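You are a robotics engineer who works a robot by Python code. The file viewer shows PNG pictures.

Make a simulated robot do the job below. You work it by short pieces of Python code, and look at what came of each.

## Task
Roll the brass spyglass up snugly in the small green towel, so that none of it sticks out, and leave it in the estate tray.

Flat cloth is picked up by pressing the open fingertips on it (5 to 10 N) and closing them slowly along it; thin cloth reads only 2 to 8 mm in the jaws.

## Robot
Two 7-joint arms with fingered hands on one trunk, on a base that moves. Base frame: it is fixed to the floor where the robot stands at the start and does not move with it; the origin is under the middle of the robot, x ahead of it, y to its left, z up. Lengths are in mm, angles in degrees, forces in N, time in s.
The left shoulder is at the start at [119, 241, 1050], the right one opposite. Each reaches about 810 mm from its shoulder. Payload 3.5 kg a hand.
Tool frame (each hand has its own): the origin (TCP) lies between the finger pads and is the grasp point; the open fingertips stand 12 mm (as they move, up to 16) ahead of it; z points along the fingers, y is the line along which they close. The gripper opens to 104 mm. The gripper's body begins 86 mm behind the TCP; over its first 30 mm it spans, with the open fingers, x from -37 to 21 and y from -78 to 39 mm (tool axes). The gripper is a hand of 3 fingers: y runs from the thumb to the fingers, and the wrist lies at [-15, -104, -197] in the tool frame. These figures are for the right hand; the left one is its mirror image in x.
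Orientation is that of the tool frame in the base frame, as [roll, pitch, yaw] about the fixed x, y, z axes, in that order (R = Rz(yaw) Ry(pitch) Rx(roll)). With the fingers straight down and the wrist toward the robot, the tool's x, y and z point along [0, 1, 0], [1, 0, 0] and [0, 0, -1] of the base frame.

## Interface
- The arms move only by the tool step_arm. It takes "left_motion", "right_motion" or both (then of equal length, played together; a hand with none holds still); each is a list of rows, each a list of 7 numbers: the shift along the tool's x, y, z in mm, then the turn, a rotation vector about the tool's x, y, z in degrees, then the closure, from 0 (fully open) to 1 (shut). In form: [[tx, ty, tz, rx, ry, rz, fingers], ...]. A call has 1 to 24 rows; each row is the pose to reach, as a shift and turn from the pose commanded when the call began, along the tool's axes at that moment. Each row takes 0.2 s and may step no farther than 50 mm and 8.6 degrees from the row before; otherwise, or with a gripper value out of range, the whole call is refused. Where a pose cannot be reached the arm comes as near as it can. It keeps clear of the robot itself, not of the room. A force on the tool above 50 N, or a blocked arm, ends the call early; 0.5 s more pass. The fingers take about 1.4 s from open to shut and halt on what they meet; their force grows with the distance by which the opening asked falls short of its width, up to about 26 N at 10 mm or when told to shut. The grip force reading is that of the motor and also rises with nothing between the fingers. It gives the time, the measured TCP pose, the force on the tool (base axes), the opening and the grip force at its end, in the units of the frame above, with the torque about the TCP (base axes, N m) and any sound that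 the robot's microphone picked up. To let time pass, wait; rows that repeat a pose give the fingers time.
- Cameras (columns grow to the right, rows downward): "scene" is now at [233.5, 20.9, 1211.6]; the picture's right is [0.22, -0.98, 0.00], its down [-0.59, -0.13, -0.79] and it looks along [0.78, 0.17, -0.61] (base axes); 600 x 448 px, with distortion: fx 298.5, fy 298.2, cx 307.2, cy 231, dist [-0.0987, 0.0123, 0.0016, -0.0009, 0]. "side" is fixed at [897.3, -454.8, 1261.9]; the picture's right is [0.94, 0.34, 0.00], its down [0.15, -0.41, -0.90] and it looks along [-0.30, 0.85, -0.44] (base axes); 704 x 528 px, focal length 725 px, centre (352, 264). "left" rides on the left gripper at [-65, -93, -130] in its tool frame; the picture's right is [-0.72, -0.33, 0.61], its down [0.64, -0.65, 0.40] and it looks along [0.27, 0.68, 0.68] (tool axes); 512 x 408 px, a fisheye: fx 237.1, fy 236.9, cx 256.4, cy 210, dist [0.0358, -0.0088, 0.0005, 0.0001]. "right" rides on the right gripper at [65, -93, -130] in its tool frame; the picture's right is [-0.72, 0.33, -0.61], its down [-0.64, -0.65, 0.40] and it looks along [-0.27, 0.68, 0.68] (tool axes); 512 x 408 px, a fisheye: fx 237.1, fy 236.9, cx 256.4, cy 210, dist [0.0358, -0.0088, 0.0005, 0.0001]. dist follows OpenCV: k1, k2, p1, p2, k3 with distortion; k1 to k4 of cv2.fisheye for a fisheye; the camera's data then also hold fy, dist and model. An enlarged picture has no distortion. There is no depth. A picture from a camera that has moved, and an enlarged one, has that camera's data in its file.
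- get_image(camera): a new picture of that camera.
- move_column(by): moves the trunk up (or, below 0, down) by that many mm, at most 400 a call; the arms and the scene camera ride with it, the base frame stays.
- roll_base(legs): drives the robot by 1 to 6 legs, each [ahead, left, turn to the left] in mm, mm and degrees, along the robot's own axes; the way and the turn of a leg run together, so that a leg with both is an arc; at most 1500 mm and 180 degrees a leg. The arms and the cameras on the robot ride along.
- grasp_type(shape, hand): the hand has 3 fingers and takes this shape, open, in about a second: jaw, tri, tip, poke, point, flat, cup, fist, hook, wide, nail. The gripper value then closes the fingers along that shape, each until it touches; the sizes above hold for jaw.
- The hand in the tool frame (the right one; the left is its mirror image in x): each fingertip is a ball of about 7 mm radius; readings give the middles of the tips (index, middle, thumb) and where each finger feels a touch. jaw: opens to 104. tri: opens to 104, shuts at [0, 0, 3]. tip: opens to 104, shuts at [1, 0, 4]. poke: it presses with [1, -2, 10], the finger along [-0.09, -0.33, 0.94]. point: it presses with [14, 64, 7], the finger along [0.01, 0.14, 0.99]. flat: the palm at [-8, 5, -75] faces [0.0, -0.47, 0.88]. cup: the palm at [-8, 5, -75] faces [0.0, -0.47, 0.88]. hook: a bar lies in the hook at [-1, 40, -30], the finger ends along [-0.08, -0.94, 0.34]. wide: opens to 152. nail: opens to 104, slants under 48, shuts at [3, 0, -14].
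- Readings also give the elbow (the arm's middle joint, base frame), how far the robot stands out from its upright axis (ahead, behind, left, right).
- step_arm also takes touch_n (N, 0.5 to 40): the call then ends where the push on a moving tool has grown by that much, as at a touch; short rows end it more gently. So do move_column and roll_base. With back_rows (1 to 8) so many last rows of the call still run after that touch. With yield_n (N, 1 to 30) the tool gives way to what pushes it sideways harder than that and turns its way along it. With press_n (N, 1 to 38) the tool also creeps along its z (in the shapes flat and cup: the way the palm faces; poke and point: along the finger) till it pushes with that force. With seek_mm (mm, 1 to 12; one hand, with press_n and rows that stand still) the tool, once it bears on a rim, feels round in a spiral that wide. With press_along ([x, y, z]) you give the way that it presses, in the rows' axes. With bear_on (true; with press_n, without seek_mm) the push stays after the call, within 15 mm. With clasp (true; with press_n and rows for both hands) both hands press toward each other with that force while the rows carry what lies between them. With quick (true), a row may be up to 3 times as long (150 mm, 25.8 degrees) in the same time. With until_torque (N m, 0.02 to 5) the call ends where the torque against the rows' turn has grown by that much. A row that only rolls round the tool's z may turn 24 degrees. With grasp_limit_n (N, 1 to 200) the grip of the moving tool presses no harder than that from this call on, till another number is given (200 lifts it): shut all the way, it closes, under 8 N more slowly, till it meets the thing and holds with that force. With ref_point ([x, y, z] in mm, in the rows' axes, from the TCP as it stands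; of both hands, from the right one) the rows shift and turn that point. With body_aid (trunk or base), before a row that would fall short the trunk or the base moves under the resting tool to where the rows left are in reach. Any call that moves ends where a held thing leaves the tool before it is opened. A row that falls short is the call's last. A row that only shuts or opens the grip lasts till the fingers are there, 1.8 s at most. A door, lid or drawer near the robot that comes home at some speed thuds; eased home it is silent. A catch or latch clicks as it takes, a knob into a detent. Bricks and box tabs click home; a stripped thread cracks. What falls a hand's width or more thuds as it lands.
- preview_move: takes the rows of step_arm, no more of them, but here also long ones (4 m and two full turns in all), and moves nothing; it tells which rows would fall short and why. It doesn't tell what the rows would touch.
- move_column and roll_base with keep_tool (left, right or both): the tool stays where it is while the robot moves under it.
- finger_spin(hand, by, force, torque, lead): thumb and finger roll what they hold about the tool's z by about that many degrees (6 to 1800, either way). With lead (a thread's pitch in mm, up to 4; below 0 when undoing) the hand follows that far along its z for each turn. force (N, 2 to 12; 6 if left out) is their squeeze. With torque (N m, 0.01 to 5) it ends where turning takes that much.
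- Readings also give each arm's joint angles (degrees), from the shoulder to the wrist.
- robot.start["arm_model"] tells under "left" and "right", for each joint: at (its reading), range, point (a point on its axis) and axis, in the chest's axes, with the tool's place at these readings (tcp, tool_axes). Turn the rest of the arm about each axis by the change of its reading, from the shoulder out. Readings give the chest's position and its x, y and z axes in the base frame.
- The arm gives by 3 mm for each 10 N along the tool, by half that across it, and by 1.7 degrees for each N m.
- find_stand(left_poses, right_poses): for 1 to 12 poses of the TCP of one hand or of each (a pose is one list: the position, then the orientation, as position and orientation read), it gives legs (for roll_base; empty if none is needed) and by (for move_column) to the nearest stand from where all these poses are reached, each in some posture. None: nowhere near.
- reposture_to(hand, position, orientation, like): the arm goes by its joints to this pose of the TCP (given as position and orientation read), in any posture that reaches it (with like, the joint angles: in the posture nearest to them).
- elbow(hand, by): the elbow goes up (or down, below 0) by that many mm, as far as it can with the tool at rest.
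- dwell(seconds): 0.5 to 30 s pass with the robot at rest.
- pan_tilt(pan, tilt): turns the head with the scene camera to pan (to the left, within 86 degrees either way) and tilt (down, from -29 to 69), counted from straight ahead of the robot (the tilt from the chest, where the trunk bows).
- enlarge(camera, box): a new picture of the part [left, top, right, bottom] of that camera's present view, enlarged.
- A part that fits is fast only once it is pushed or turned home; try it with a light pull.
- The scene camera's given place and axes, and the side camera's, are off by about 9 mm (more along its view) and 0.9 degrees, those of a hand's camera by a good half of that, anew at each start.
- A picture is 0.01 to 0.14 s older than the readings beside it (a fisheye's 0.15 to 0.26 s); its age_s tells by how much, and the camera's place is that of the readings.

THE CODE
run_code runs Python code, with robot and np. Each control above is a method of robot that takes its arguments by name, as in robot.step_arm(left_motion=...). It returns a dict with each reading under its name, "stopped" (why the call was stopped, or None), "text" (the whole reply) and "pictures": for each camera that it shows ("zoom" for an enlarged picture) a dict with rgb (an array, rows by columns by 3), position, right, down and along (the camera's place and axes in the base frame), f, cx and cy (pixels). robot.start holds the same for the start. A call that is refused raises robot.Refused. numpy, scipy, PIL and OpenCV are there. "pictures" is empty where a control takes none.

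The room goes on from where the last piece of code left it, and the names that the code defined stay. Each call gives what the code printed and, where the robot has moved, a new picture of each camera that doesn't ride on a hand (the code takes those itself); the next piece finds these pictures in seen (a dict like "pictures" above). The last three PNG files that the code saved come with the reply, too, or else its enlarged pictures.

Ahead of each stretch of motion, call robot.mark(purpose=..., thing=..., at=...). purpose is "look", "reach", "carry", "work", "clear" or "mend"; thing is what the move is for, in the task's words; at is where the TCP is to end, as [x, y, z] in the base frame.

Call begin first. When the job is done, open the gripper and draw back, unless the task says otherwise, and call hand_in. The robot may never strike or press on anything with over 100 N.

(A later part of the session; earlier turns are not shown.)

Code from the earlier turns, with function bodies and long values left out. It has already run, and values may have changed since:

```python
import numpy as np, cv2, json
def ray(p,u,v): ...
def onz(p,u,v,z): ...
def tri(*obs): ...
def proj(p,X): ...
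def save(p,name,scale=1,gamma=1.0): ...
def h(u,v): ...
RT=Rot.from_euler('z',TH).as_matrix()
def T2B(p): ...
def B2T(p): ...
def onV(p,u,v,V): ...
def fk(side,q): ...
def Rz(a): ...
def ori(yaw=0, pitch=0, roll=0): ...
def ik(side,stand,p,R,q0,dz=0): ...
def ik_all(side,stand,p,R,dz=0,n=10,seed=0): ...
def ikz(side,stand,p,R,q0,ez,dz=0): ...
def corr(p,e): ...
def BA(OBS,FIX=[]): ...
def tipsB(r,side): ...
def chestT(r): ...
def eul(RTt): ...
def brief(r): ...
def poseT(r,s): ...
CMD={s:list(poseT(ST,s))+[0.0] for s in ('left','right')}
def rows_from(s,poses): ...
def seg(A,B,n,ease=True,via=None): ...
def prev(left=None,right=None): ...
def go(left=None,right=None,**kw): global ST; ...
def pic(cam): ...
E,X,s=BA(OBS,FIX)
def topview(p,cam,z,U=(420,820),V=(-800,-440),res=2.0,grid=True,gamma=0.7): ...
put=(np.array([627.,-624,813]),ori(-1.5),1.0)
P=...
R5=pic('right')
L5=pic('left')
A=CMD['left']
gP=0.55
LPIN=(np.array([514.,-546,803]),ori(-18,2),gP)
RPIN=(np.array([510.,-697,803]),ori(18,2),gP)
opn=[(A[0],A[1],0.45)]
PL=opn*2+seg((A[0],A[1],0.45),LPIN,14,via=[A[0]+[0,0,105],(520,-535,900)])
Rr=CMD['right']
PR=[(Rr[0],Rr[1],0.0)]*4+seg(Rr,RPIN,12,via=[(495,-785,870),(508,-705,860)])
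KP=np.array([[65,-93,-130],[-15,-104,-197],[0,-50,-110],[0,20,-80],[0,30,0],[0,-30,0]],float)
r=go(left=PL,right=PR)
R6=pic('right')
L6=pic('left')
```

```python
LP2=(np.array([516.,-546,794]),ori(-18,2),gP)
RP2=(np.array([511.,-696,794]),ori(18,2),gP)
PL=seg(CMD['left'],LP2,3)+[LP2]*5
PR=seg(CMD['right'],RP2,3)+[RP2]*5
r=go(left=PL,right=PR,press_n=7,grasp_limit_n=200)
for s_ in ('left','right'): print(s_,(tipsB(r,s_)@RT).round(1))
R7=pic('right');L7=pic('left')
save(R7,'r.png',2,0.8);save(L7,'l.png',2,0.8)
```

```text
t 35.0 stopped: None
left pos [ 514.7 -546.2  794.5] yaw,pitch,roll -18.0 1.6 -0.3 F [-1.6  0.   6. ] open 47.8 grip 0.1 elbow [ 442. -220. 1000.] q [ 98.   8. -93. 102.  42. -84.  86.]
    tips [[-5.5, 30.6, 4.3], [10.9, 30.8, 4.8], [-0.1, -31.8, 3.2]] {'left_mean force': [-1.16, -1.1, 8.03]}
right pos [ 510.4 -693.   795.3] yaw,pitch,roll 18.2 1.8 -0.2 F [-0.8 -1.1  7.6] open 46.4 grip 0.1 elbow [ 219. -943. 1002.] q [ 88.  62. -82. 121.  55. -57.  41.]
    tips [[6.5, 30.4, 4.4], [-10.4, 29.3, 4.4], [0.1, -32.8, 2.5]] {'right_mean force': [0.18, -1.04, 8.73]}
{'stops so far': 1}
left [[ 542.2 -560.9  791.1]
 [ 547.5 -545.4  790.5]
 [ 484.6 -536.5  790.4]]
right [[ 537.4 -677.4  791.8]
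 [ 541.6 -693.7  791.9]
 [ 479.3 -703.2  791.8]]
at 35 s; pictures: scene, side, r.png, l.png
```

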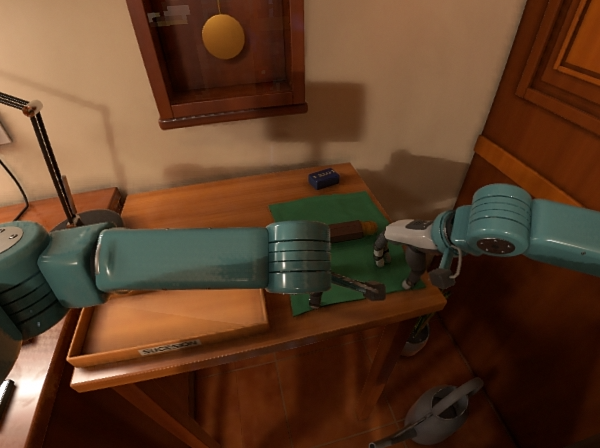

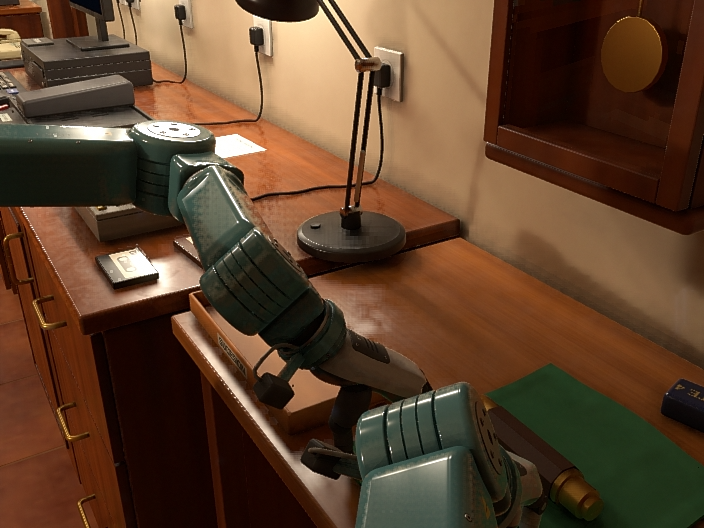

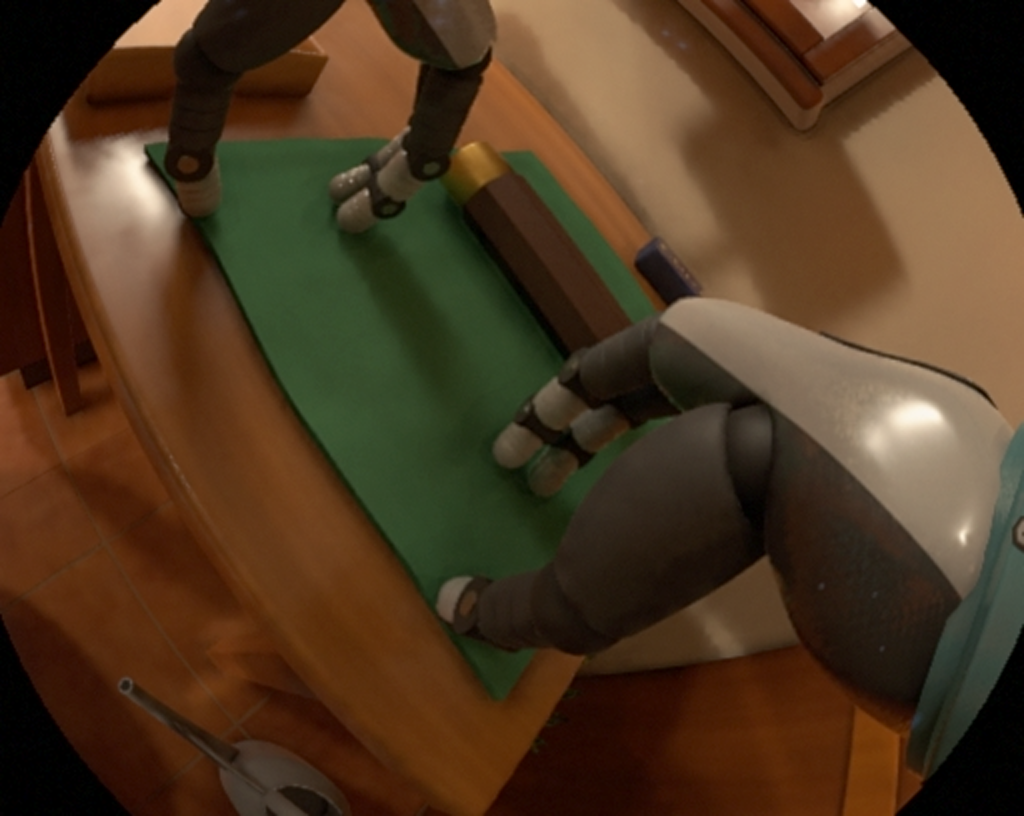

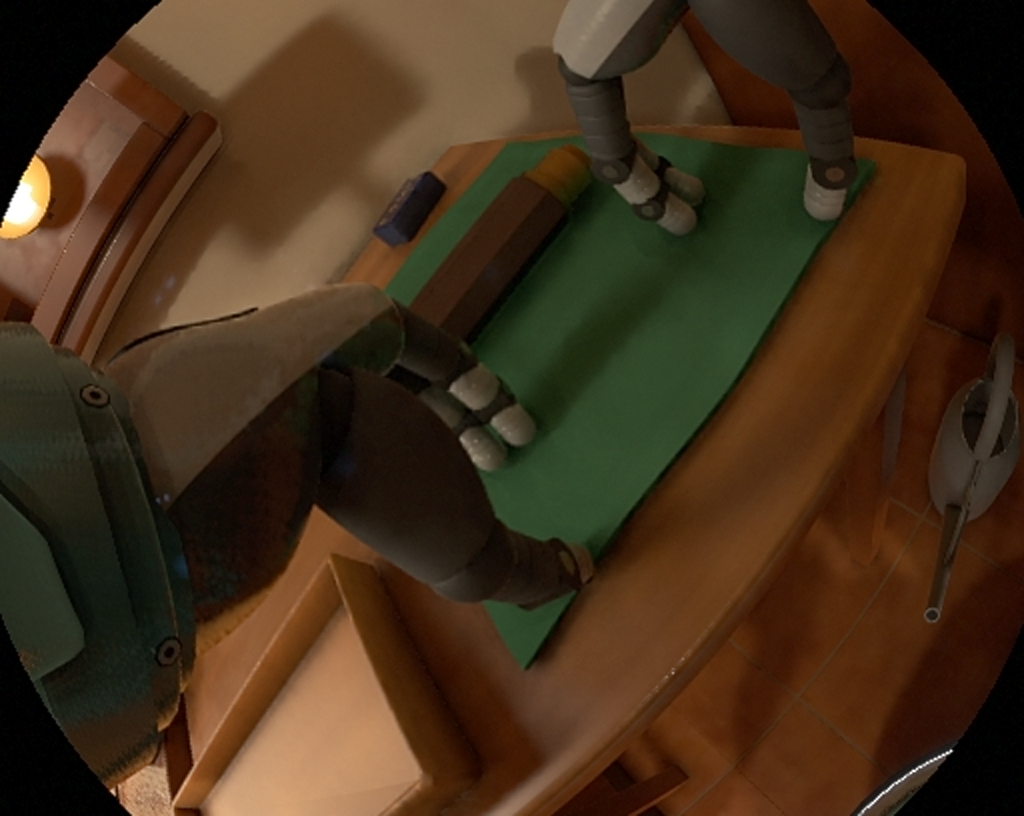

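```python
def pinch_rows(s,yaw,n=12,d=19):
    p,R,g=CMD[s];f=Rz(yaw)@np.array([1.,0,0]);out=[]
    for i in range(1,n+1):
        t=i/n
        out.append((p+f*d*min(1,t*1.1),R,g+(1-g)*t))
    return out+[out[-1]]*2
robot.mark(purpose='work',thing='pinch the near edge of the small green towel',at=T2B((533,-552,794)).round().tolist())
r=go(left=pinch_rows('left',-18),right=pinch_rows('right',18),press_n=7)
for s_ in ('left','right'): print(s_,(tipsB(r,s_)@RT).round(1))
R8=pic('right');L8=pic('left')
save(R8,'r.png',2,0.7);save(L8,'l.png',2,0.7)
```

```text
t 38.3 stopped: None
left pos [ 532.  -553.5  791.4] yaw,pitch,roll -17.8 2.1 -0.2 F [-0.   1.1  6.7] open 7.2 grip 26.4 elbow [ 444. -224. 1000.] q [ 97.   7. -92.  97.  42. -82.  84.]
    tips [[-13.7, 7.1, 2.2], [10.9, 8.5, 2.1], [-2.4, -5.9, 1.1]] {'left_mean force': [-1.03, -0.3, 7.0]}
right pos [ 528.9 -688.2  791.8] yaw,pitch,roll 18.1 2.3 0.0 F [ 0.6 -1.3  8. ] open 5.3 grip 26.1 elbow [ 231. -934.  999.] q [ 88.  59. -81. 117.  54. -57.  40.]
    tips [[12.0, 6.9, 2.9], [-11.1, 6.9, 1.7], [2.4, -5.6, 0.9]] {'right_mean force': [-0.04, -0.7, 6.94]}
{'stops so far': 1}
left [[ 534.6 -568.7  789.5]
 [ 543.5 -545.7  789.6]
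 [ 525.6 -554.   790.1]]
right [[ 531.8 -674.7  789.2]
 [ 539.  -696.6  790.4]
 [ 522.9 -687.7  790.7]]
at 38 s; pictures: scene, side, r.png, l.png
```

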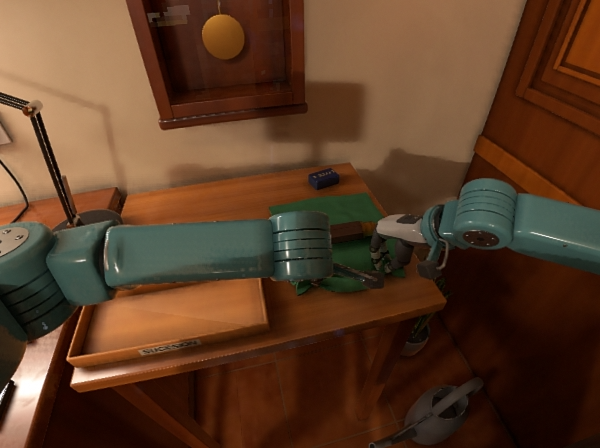

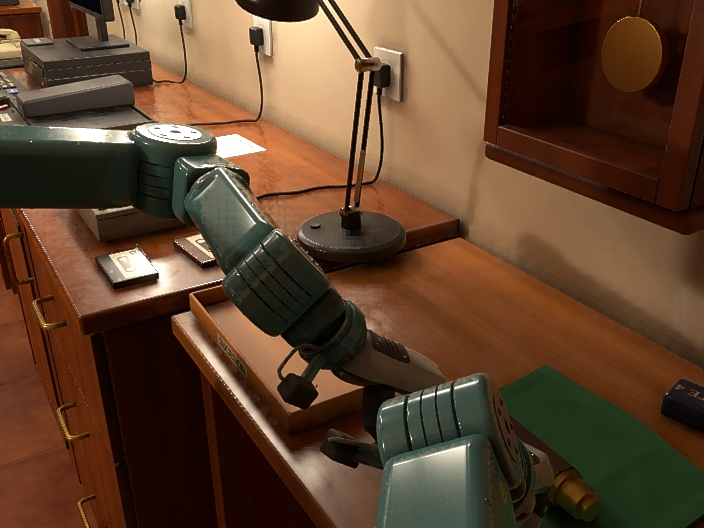

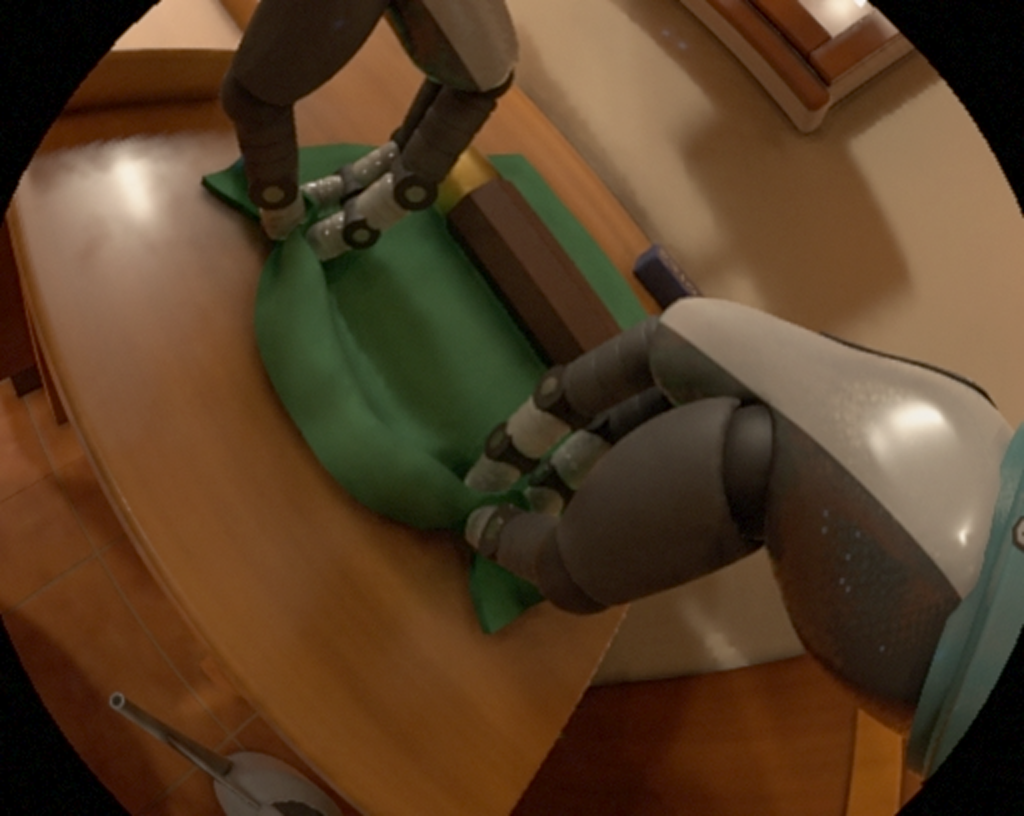

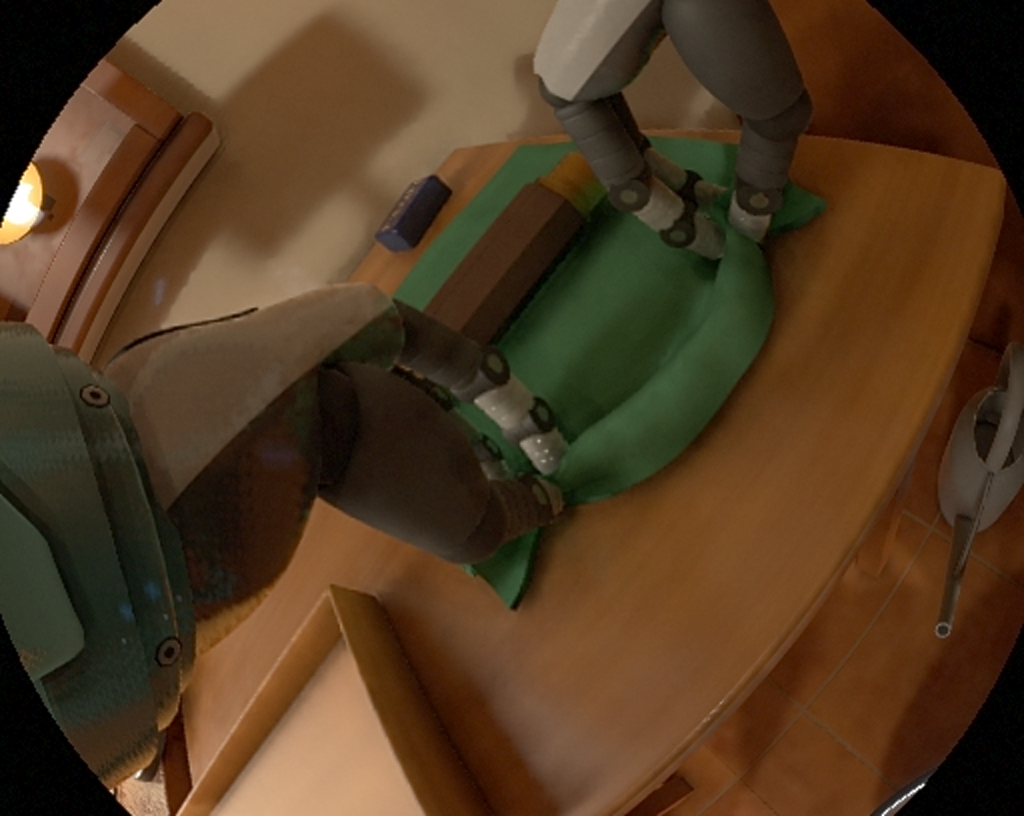

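```python
arc=[(532,797),(534,806),(538,817),(544,828),(553,840),(565,850),(579,857),(594,860),(608,859),(621,856),(632,851),(640,846),(644,843)]
def arc_rows(s,dV,dU,yaw):
    p,R,g=CMD[s];out=[]
    for i,(u,z) in enumerate(arc):
        t=(i+1)/len(arc)
        out.append((np.array([u+dU,p[1]+dV*min(1,1.5*t)-2.5*t,z]),ori(yaw,2*(1-t)),1.0))
    return out
PL=arc_rows('left',6,1,-18);PR=arc_rows('right',-6,-2,18)
if prev(left=PL,right=PR):
    robot.mark(purpose='work',thing='fold the small green towel over the spyglass',at=T2B((645,-550,843)).round().tolist())
    r=go(left=PL,right=PR)
    R9=pic('right');L9=pic('left')
    save(R9,'r.png',2,0.7);save(L9,'l.png',2,0.7)
```

```text
every row is in reach
left fingertips at the last pose, as now bent (base frame): [[844.0, 153.0, 837.0], [836.0, 170.0, 837.0], [828.0, 156.0, 839.0]]
right fingertips at the last pose, as now bent (base frame): [[943.0, 71.0, 836.0], [959.0, 64.0, 836.0], [945.0, 57.0, 838.0]]
t 42.6 stopped: None
left pos [ 645.2 -550.5  839.9] yaw,pitch,roll -18.1 0.0 0.2 F [-0.3 -4.5 -0.2] open 2.7 grip 25.8 elbow [ 441. -247. 1028.] q [102.   3. -86.  69.  53. -72.  59.]
    tips [[-9.1, 7.6, 2.5], [9.8, 9.0, 3.2], [1.7, -4.3, 1.7]] {}
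right pos [ 642.4 -693.7  839.9] yaw,pitch,roll 18.1 0.0 0.1 F [0.2 4.5 0.4] open 2.9 grip 26.1 elbow [ 307. -879. 1018.] q [ 97.  42. -78.  85.  71. -60.  20.]
    tips [[6.1, 7.8, 2.5], [-11.5, 7.1, 2.7], [-1.1, -4.9, -0.1]] {}
{'stops so far': 1}
at 43 s; pictures: scene, side, r.png, l.png
```

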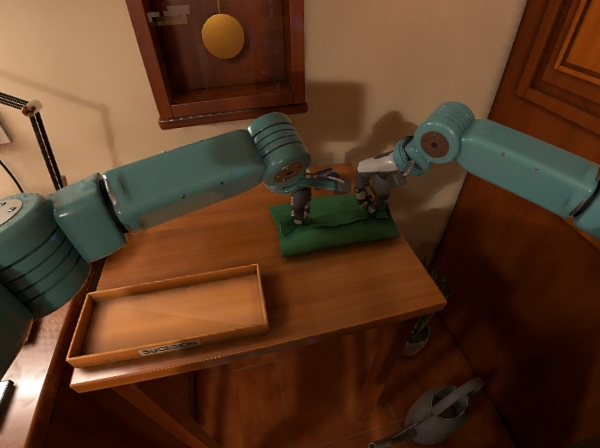

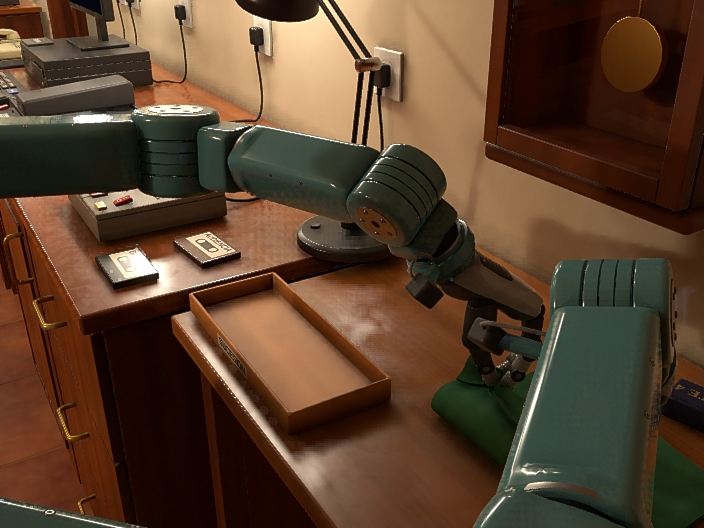

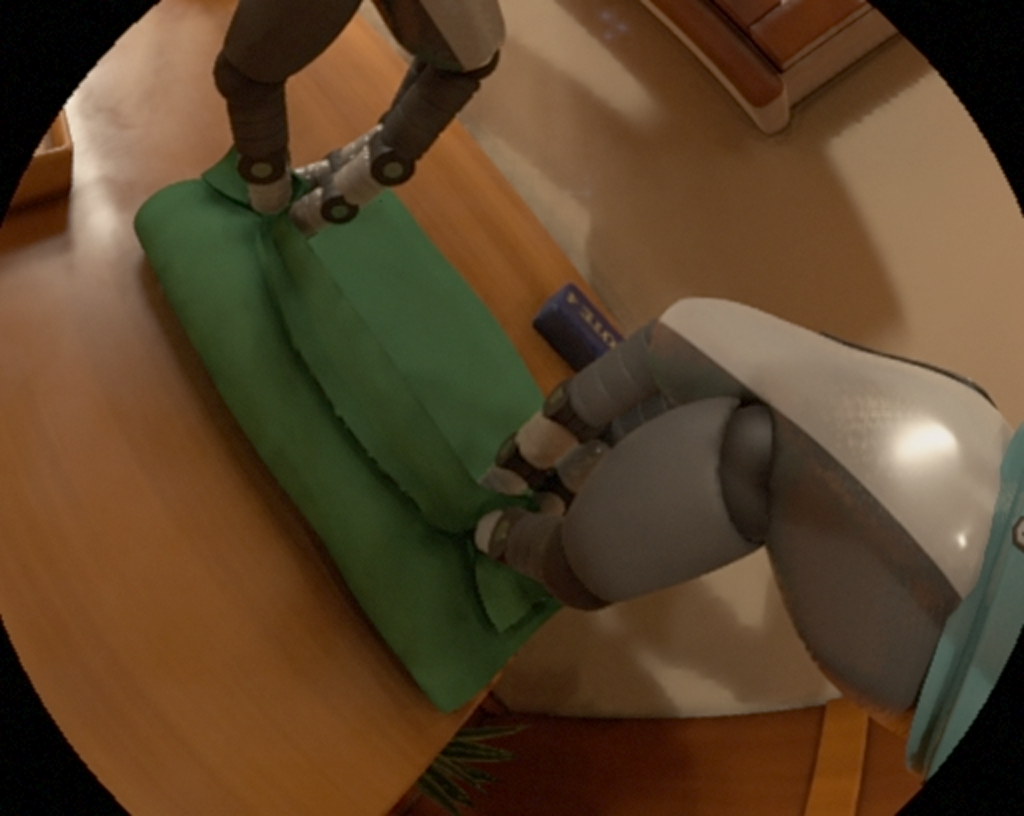

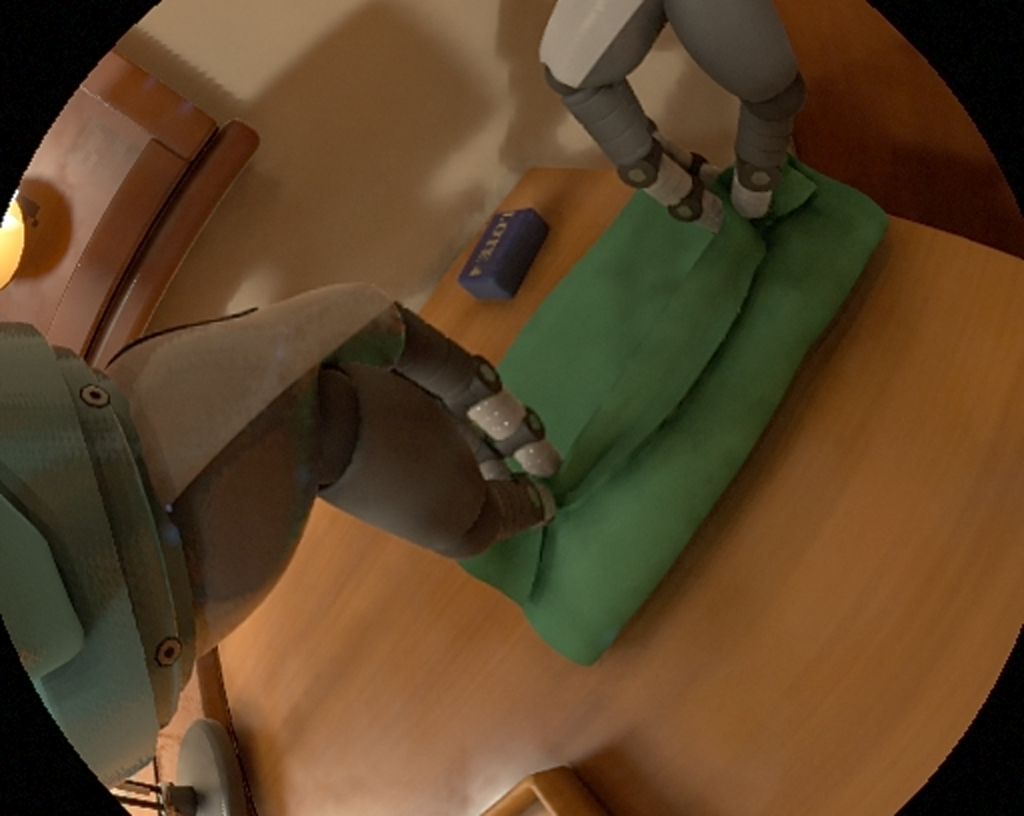

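```python
def C(p,cam): return corr(p,E[cam])
def rayT(p,cam,u,v):
    o,d=ray(C(p,cam),u,v);return B2T(o),B2T(d)
def tangentU(p,cam,u,v,R=23.5,zc=803.5,sign=1):
    # centre U of a cylinder along V, radius R, that this ray grazes (sign=+1: ray grazes its near side)
    o,d=rayT(p,cam,u,v);n=np.array([-d[2],d[0]]);n/=np.linalg.norm(n)
    Uc=(sign*R+n@o[[0,2]]-n[1]*zc)/n[0]
    t=((np.array([Uc,zc])-o[[0,2]])@d[[0,2]])/(d[[0,2]]@d[[0,2]])
    return round(Uc,1),round((o+d*t)[1],1)
for q in [(140,240),(215,378),(320,530),(430,698)]: print('R',tangentU(R9,'right',*h(*q)))
for q in [(598,660),(690,540),(790,385),(885,230)]: print('L',tangentU(L9,'left',*h(*q)))
zs=robot.enlarge(camera='scene',box=[260,170,420,290])['pictures']['zoom']
zd=robot.enlarge(camera='side',box=[410,330,590,480])['pictures']['zoom']
save(zs,'zs.png',1.5,0.7);save(zd,'zd.png',1.3,0.6)
save(np.hstack([topview(L9,'left',826,U=(540,800)),topview(R9,'right',826,U=(540,800))]),'top.png')
```

```text
R (np.float64(624.1), np.float64(-517.6))
R (np.float64(625.9), np.float64(-591.4))
R (np.float64(627.8), np.float64(-660.5))
R (np.float64(618.8), np.float64(-734.1))
L (np.float64(620.5), np.float64(-510.1))
L (np.float64(622.0), np.float64(-569.0))
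L (np.float64(623.0), np.float64(-641.0))
L (np.float64(616.8), np.float64(-729.5))
at 43 s; pictures: zs.png, zd.png, top.png
```

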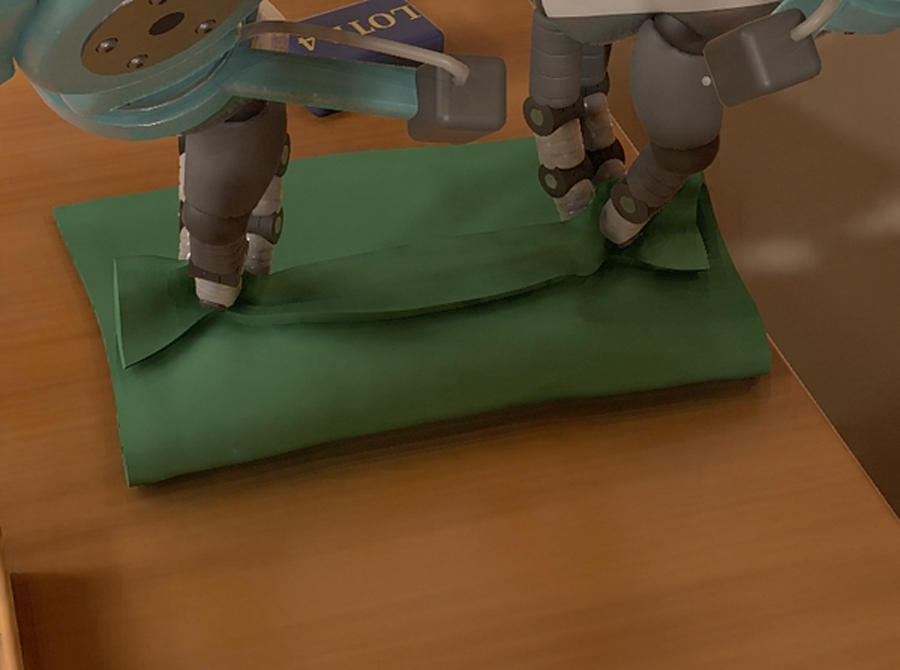

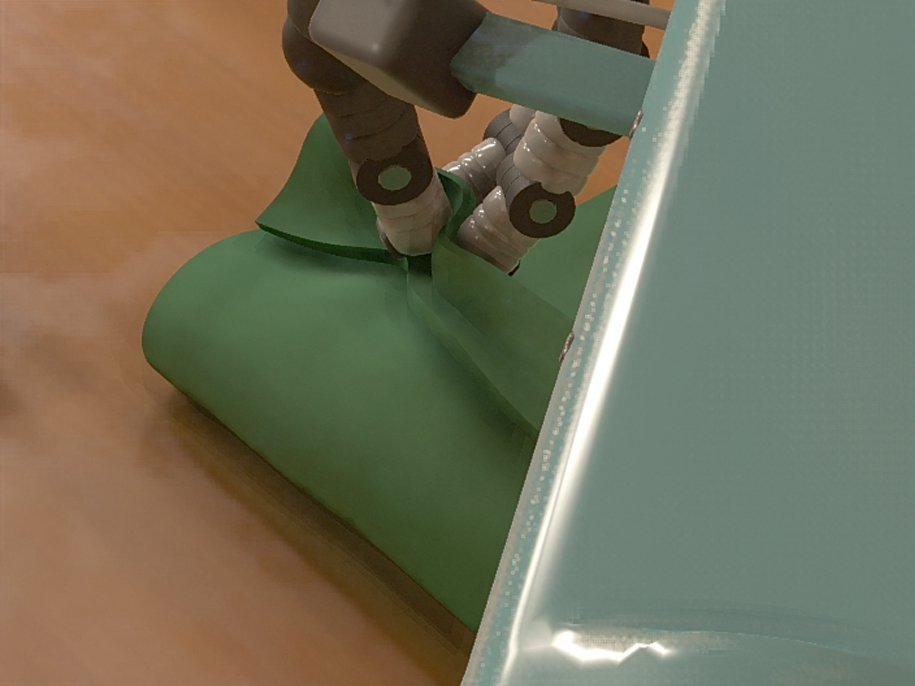

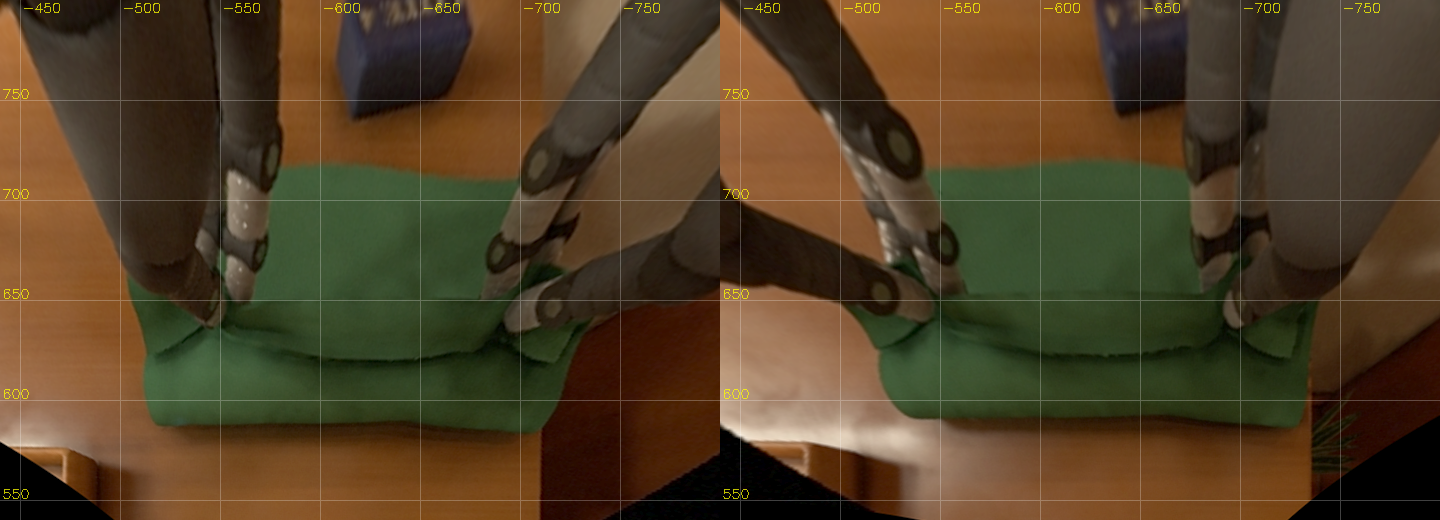

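```python
def rel_rows(s,dV):
    p,R,g=CMD[s];out=[]
    for du,dz,g in [(3,-2,0.93),(7,-3,0.86),(12,-4,0.79),(19,-5,0.72),(28,-6,0.66),(38,-7,0.62),(48,-6,0.6),(55,2,0.6)]:
        out.append((p+np.array([du,dV*min(1,du/12),dz]),R,g))
    return out
PL=rel_rows('left',-2);PR=rel_rows('right',2)
LW=(np.array([650.,-425,865]),ori(-70,0),0.6)
RW=(np.array([600.,-622,878]),ori(-1.5,28),0.6)
PL+=seg(PL[-1],LW,12,via=[(712,-550,895),(680,-470,885)])
PR+=seg(PR[-1],RW,12,via=[(710,-695,900),(640,-660,900)])
for (p,R,g),(p2,R2_,g2) in list(zip(PL,PR))[6:]:
    a_=p+(KP*[-1,1,1])@R.T;b_=p2+KP@R2_.T
    print(p.round(),p2.round(),np.linalg.norm(a_[:,None]-b_[None],axis=2).min().round())
if prev(left=PL,right=PR):
    robot.mark(purpose='work',thing='lay the towel flap over the spyglass and let go',at=T2B(RW[0]).round().tolist())
    r=go(left=PL,right=PR)
    R10=pic('right');L10=pic('left')
    zs=robot.enlarge(camera='scene',box=[260,170,420,290])['pictures']['zoom']
    save(R10,'r.png',2,0.7);save(L10,'l.png',2,0.7);save(zs,'zs.png',1.5,0.7)
```

```text
[ 693. -552.  837.] [ 690. -695.  837.] 77.0
[ 700. -552.  845.] [ 697. -695.  845.] 77.0
[ 701. -551.  852.] [ 698. -695.  853.] 81.0
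[ 702. -548.  860.] [ 698. -693.  862.] 88.0
[ 702. -542.  868.] [ 696. -691.  871.] 98.0
[ 700. -533.  875.] [ 690. -687.  880.] 110.0
[ 697. -520.  879.] [ 681. -681.  886.] 126.0
[ 691. -505.  881.] [ 668. -673.  890.] 144.0
[ 684. -488.  881.] [ 654. -664.  892.] 153.0
[ 676. -471.  879.] [ 640. -654.  891.] 160.0
[ 668. -455.  875.] [ 626. -644.  888.] 166.0
[ 661. -442.  872.] [ 615. -635.  885.] 171.0
[ 655. -432.  868.] [ 606. -628.  881.] 173.0
[ 650. -425.  865.] [ 600. -622.  878.] 175.0
every row is in reach
left fingertips at the last pose, as now bent (base frame): [[744.0, 229.0, 859.0], [752.0, 246.0, 859.0], [736.0, 243.0, 861.0]]
right fingertips at the last pose, as now bent (base frame): [[861.0, 87.0, 875.0], [874.0, 74.0, 874.0], [859.0, 73.0, 871.0]]
t 47.0 stopped: None
left pos [ 650.2 -423.3  862.8] yaw,pitch,roll -69.8 -0.2 0.2 F [-0.7 -0.3  1.2] open 40.1 grip 0.0 elbow [ 441. -120. 1016.] q [ 98.  26. -73.  73.  90. -66. -20.]
    tips [[-6.1, 27.9, 4.1], [11.0, 27.8, 4.2], [0.1, -28.6, 2.3]] {}
right pos [ 601.7 -620.2  873.1] yaw,pitch,roll -1.2 27.8 -0.1 F [ 0.3 -0.1  0.1] open 39.4 grip 0.1 elbow [ 297. -885.  979.] q [ 89.  43. -80. 121.  16. -76.  77.]
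    tips [[5.8, 27.2, 3.7], [-10.6, 28.5, 3.8], [0.8, -29.5, 2.7]] {}
{'stops so far': 1}
at 47 s; pictures: scene, side, r.png, l.png, zs.png
```

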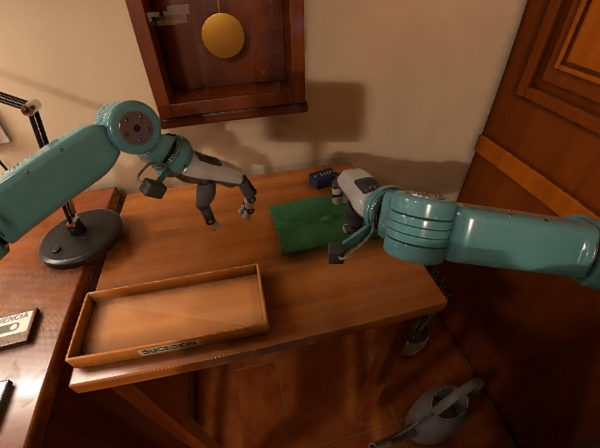

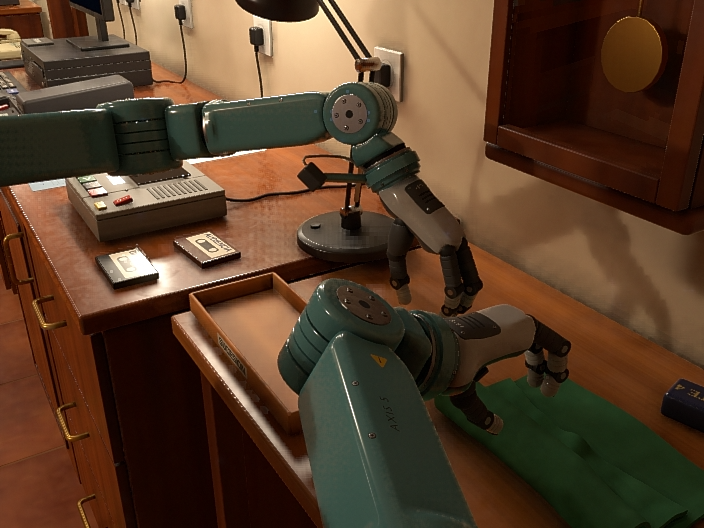

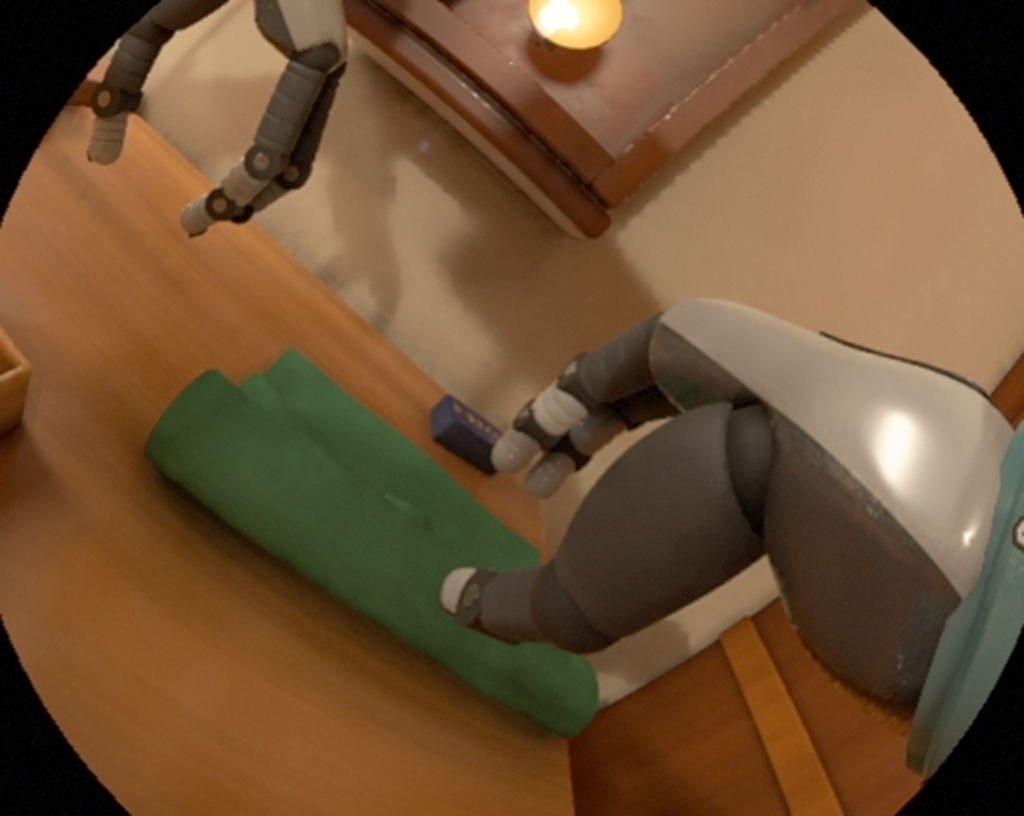

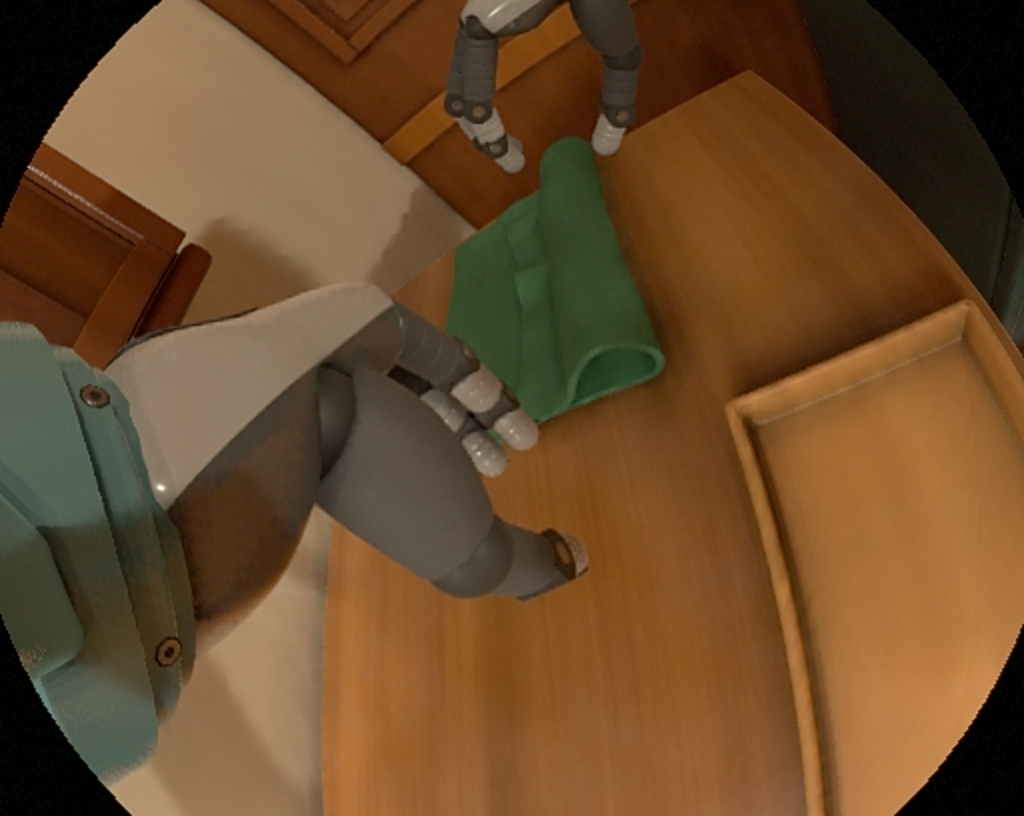

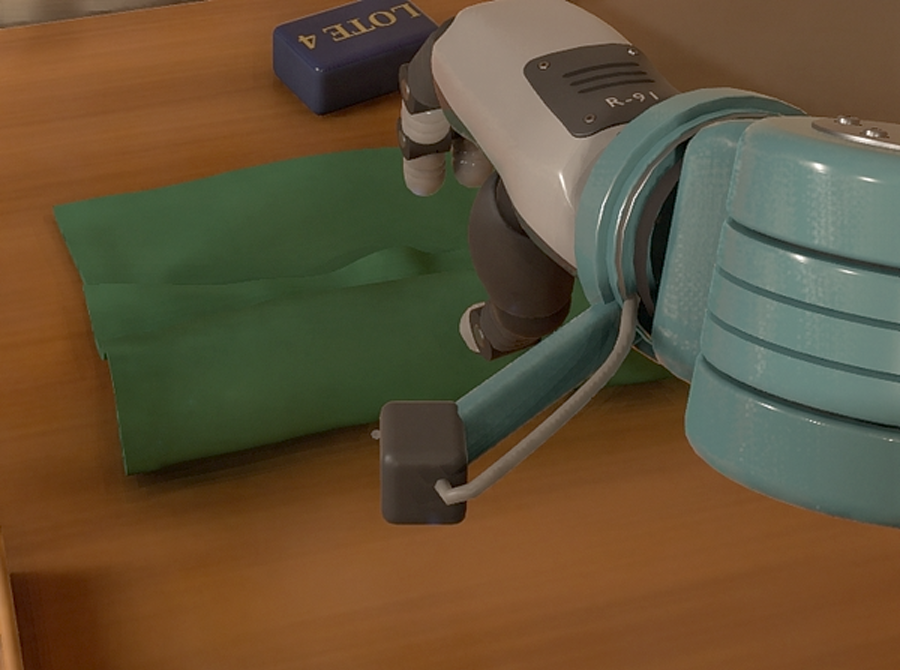

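```python
def sideview(p,cam,Vp,U=(560,820),Z=(760,880),res=4.0,gamma=0.6):
    q=C(p,cam)
    us=np.arange(U[1],U[0],-1/res);zs_=np.arange(Z[1],Z[0],-1/res)
    ZZ,UU=np.meshgrid(zs_,us,indexing='ij')
    Pn=np.stack([UU.ravel(),np.full(UU.size,float(Vp)),ZZ.ravel()],1)@RT.T
    if q.get('model')=='fisheye': uv=proj(q,Pn)
    else:
        Xc=Pn-q['position'];c_=np.stack([Xc@q['right'],Xc@q['down'],Xc@q['along']],1)
        uv=np.stack([q['f']*c_[:,0]/c_[:,2]+q['cx'],q['f']*c_[:,1]/c_[:,2]+q['cy']],1)
    im=cv2.remap(p['rgb'],uv[:,0].reshape(UU.shape).astype(np.float32),uv[:,1].reshape(UU.shape).astype(np.float32),cv2.INTER_CUBIC)
    im=(255*(im/255.)**gamma).astype(np.uint8);ov=im.copy()
    for u in range(int(np.ceil(U[0]/20))*20,U[1],20):
        x=int((U[1]-u)*res);cv2.line(ov,(x,0),(x,im.shape[0]),(255,255,255),1);cv2.putText(im,str(u),(x+2,12),0,0.45,(255,255,0),1)
    for z in range(int(np.ceil(Z[0]/20))*20,Z[1],20):
        y=int((Z[1]-z)*res);cv2.line(ov,(0,y),(im.shape[1],y),(255,255,255),1);cv2.putText(im,str(z),(2,y-2),0,0.45,(255,255,0),1)
    return cv2.addWeighted(im,0.8,ov,0.2,0)
zl=robot.enlarge(camera='left',box=[205,55,365,235])['pictures']['zoom']
zd=robot.enlarge(camera='side',box=[480,360,704,528])['pictures']['zoom']
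save(zl,'zl.png',1.8,0.7);save(zd,'zd.png',1.3,0.6)
save(np.vstack([sideview(zl,'left',-504),topview(zl,'left',788,U=(580,800),V=(-780,-433.3),res=3.0)[:,:1040]]),'top.png')
for q in [(146,452),(330,590),(450,672),(560,735)]: print('R',tangentU(R10,'right',*h(*q)))
```

```text
Traceback (most recent call last):
  File "code30", line 21, in <module>
    save(np.vstack([sideview(zl,'left',-504),topview(zl,'left',788,U=(580,800),V=(-780,-433.3),res=3.0)[:,:1040]]),'top.png')
                                             ~~~~~~~^^^^^^^^^^^^^^^^^^^^^^^^^^^^^^^^^^^^^^^^^^^^^^^^^^^
  File "code21", line 19, in topview
    for v in range(int(np.ceil(V[0]/50))*50,V[1],50):
             ~~~~~^^^^^^^^^^^^^^^^^^^^^^^^^^^^^^^^^^
TypeError: 'float' object cannot be interpreted as an integer
at 47 s; pictures: zl.png, zd.png
```

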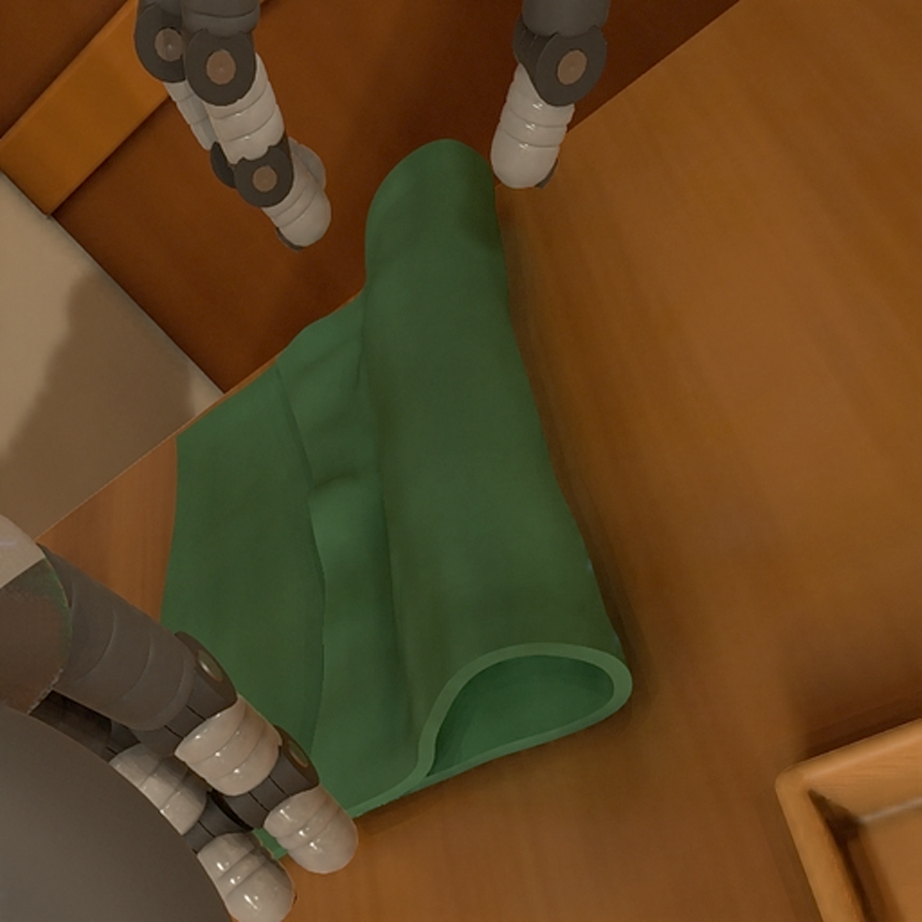

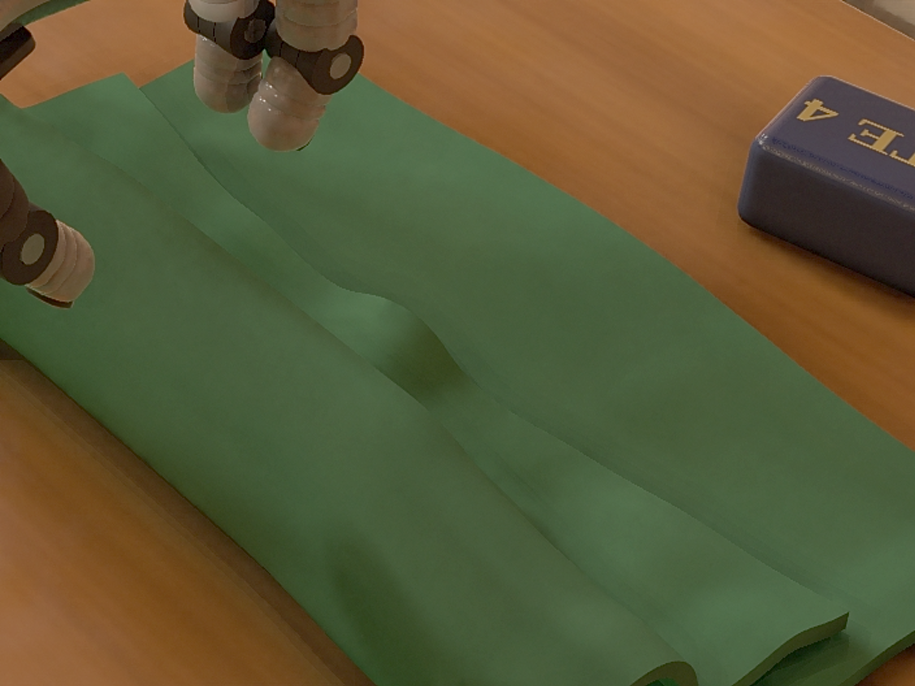

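```python
save(sideview(zl,'left',-504),'side.png')
save(np.hstack([topview(zl,'left',788,U=(560,800),V=(-780,-480),res=2.5),topview(zd,'side',788,U=(560,800),V=(-780,-480),res=2.5)]),'top.png')
for q in [(146,452),(330,590),(450,672),(560,735)]: print('R',tangentU(R10,'right',*h(*q)))
def k(u,v,s): return ((u+.5)/s-.5,(v+.5)/s-.5)
for q in [(495,200),(512,330),(545,450),(590,570),(630,680)]: print('L rear',tangentU(zl,'left',*k(*q,1.8)))
```

```text
R (np.float64(624.9), np.float64(-505.9))
R (np.float64(627.5), np.float64(-601.4))
R (np.float64(622.4), np.float64(-668.5))
R (np.float64(616.2), np.float64(-742.9))
L rear (np.float64(620.2), np.float64(-712.5))
L rear (np.float64(627.9), np.float64(-642.9))
L rear (np.float64(629.1), np.float64(-584.9))
L rear (np.float64(627.2), np.float64(-535.2))
L rear (np.float64(626.1), np.float64(-497.8))
at 47 s; pictures: side.png, top.png
```

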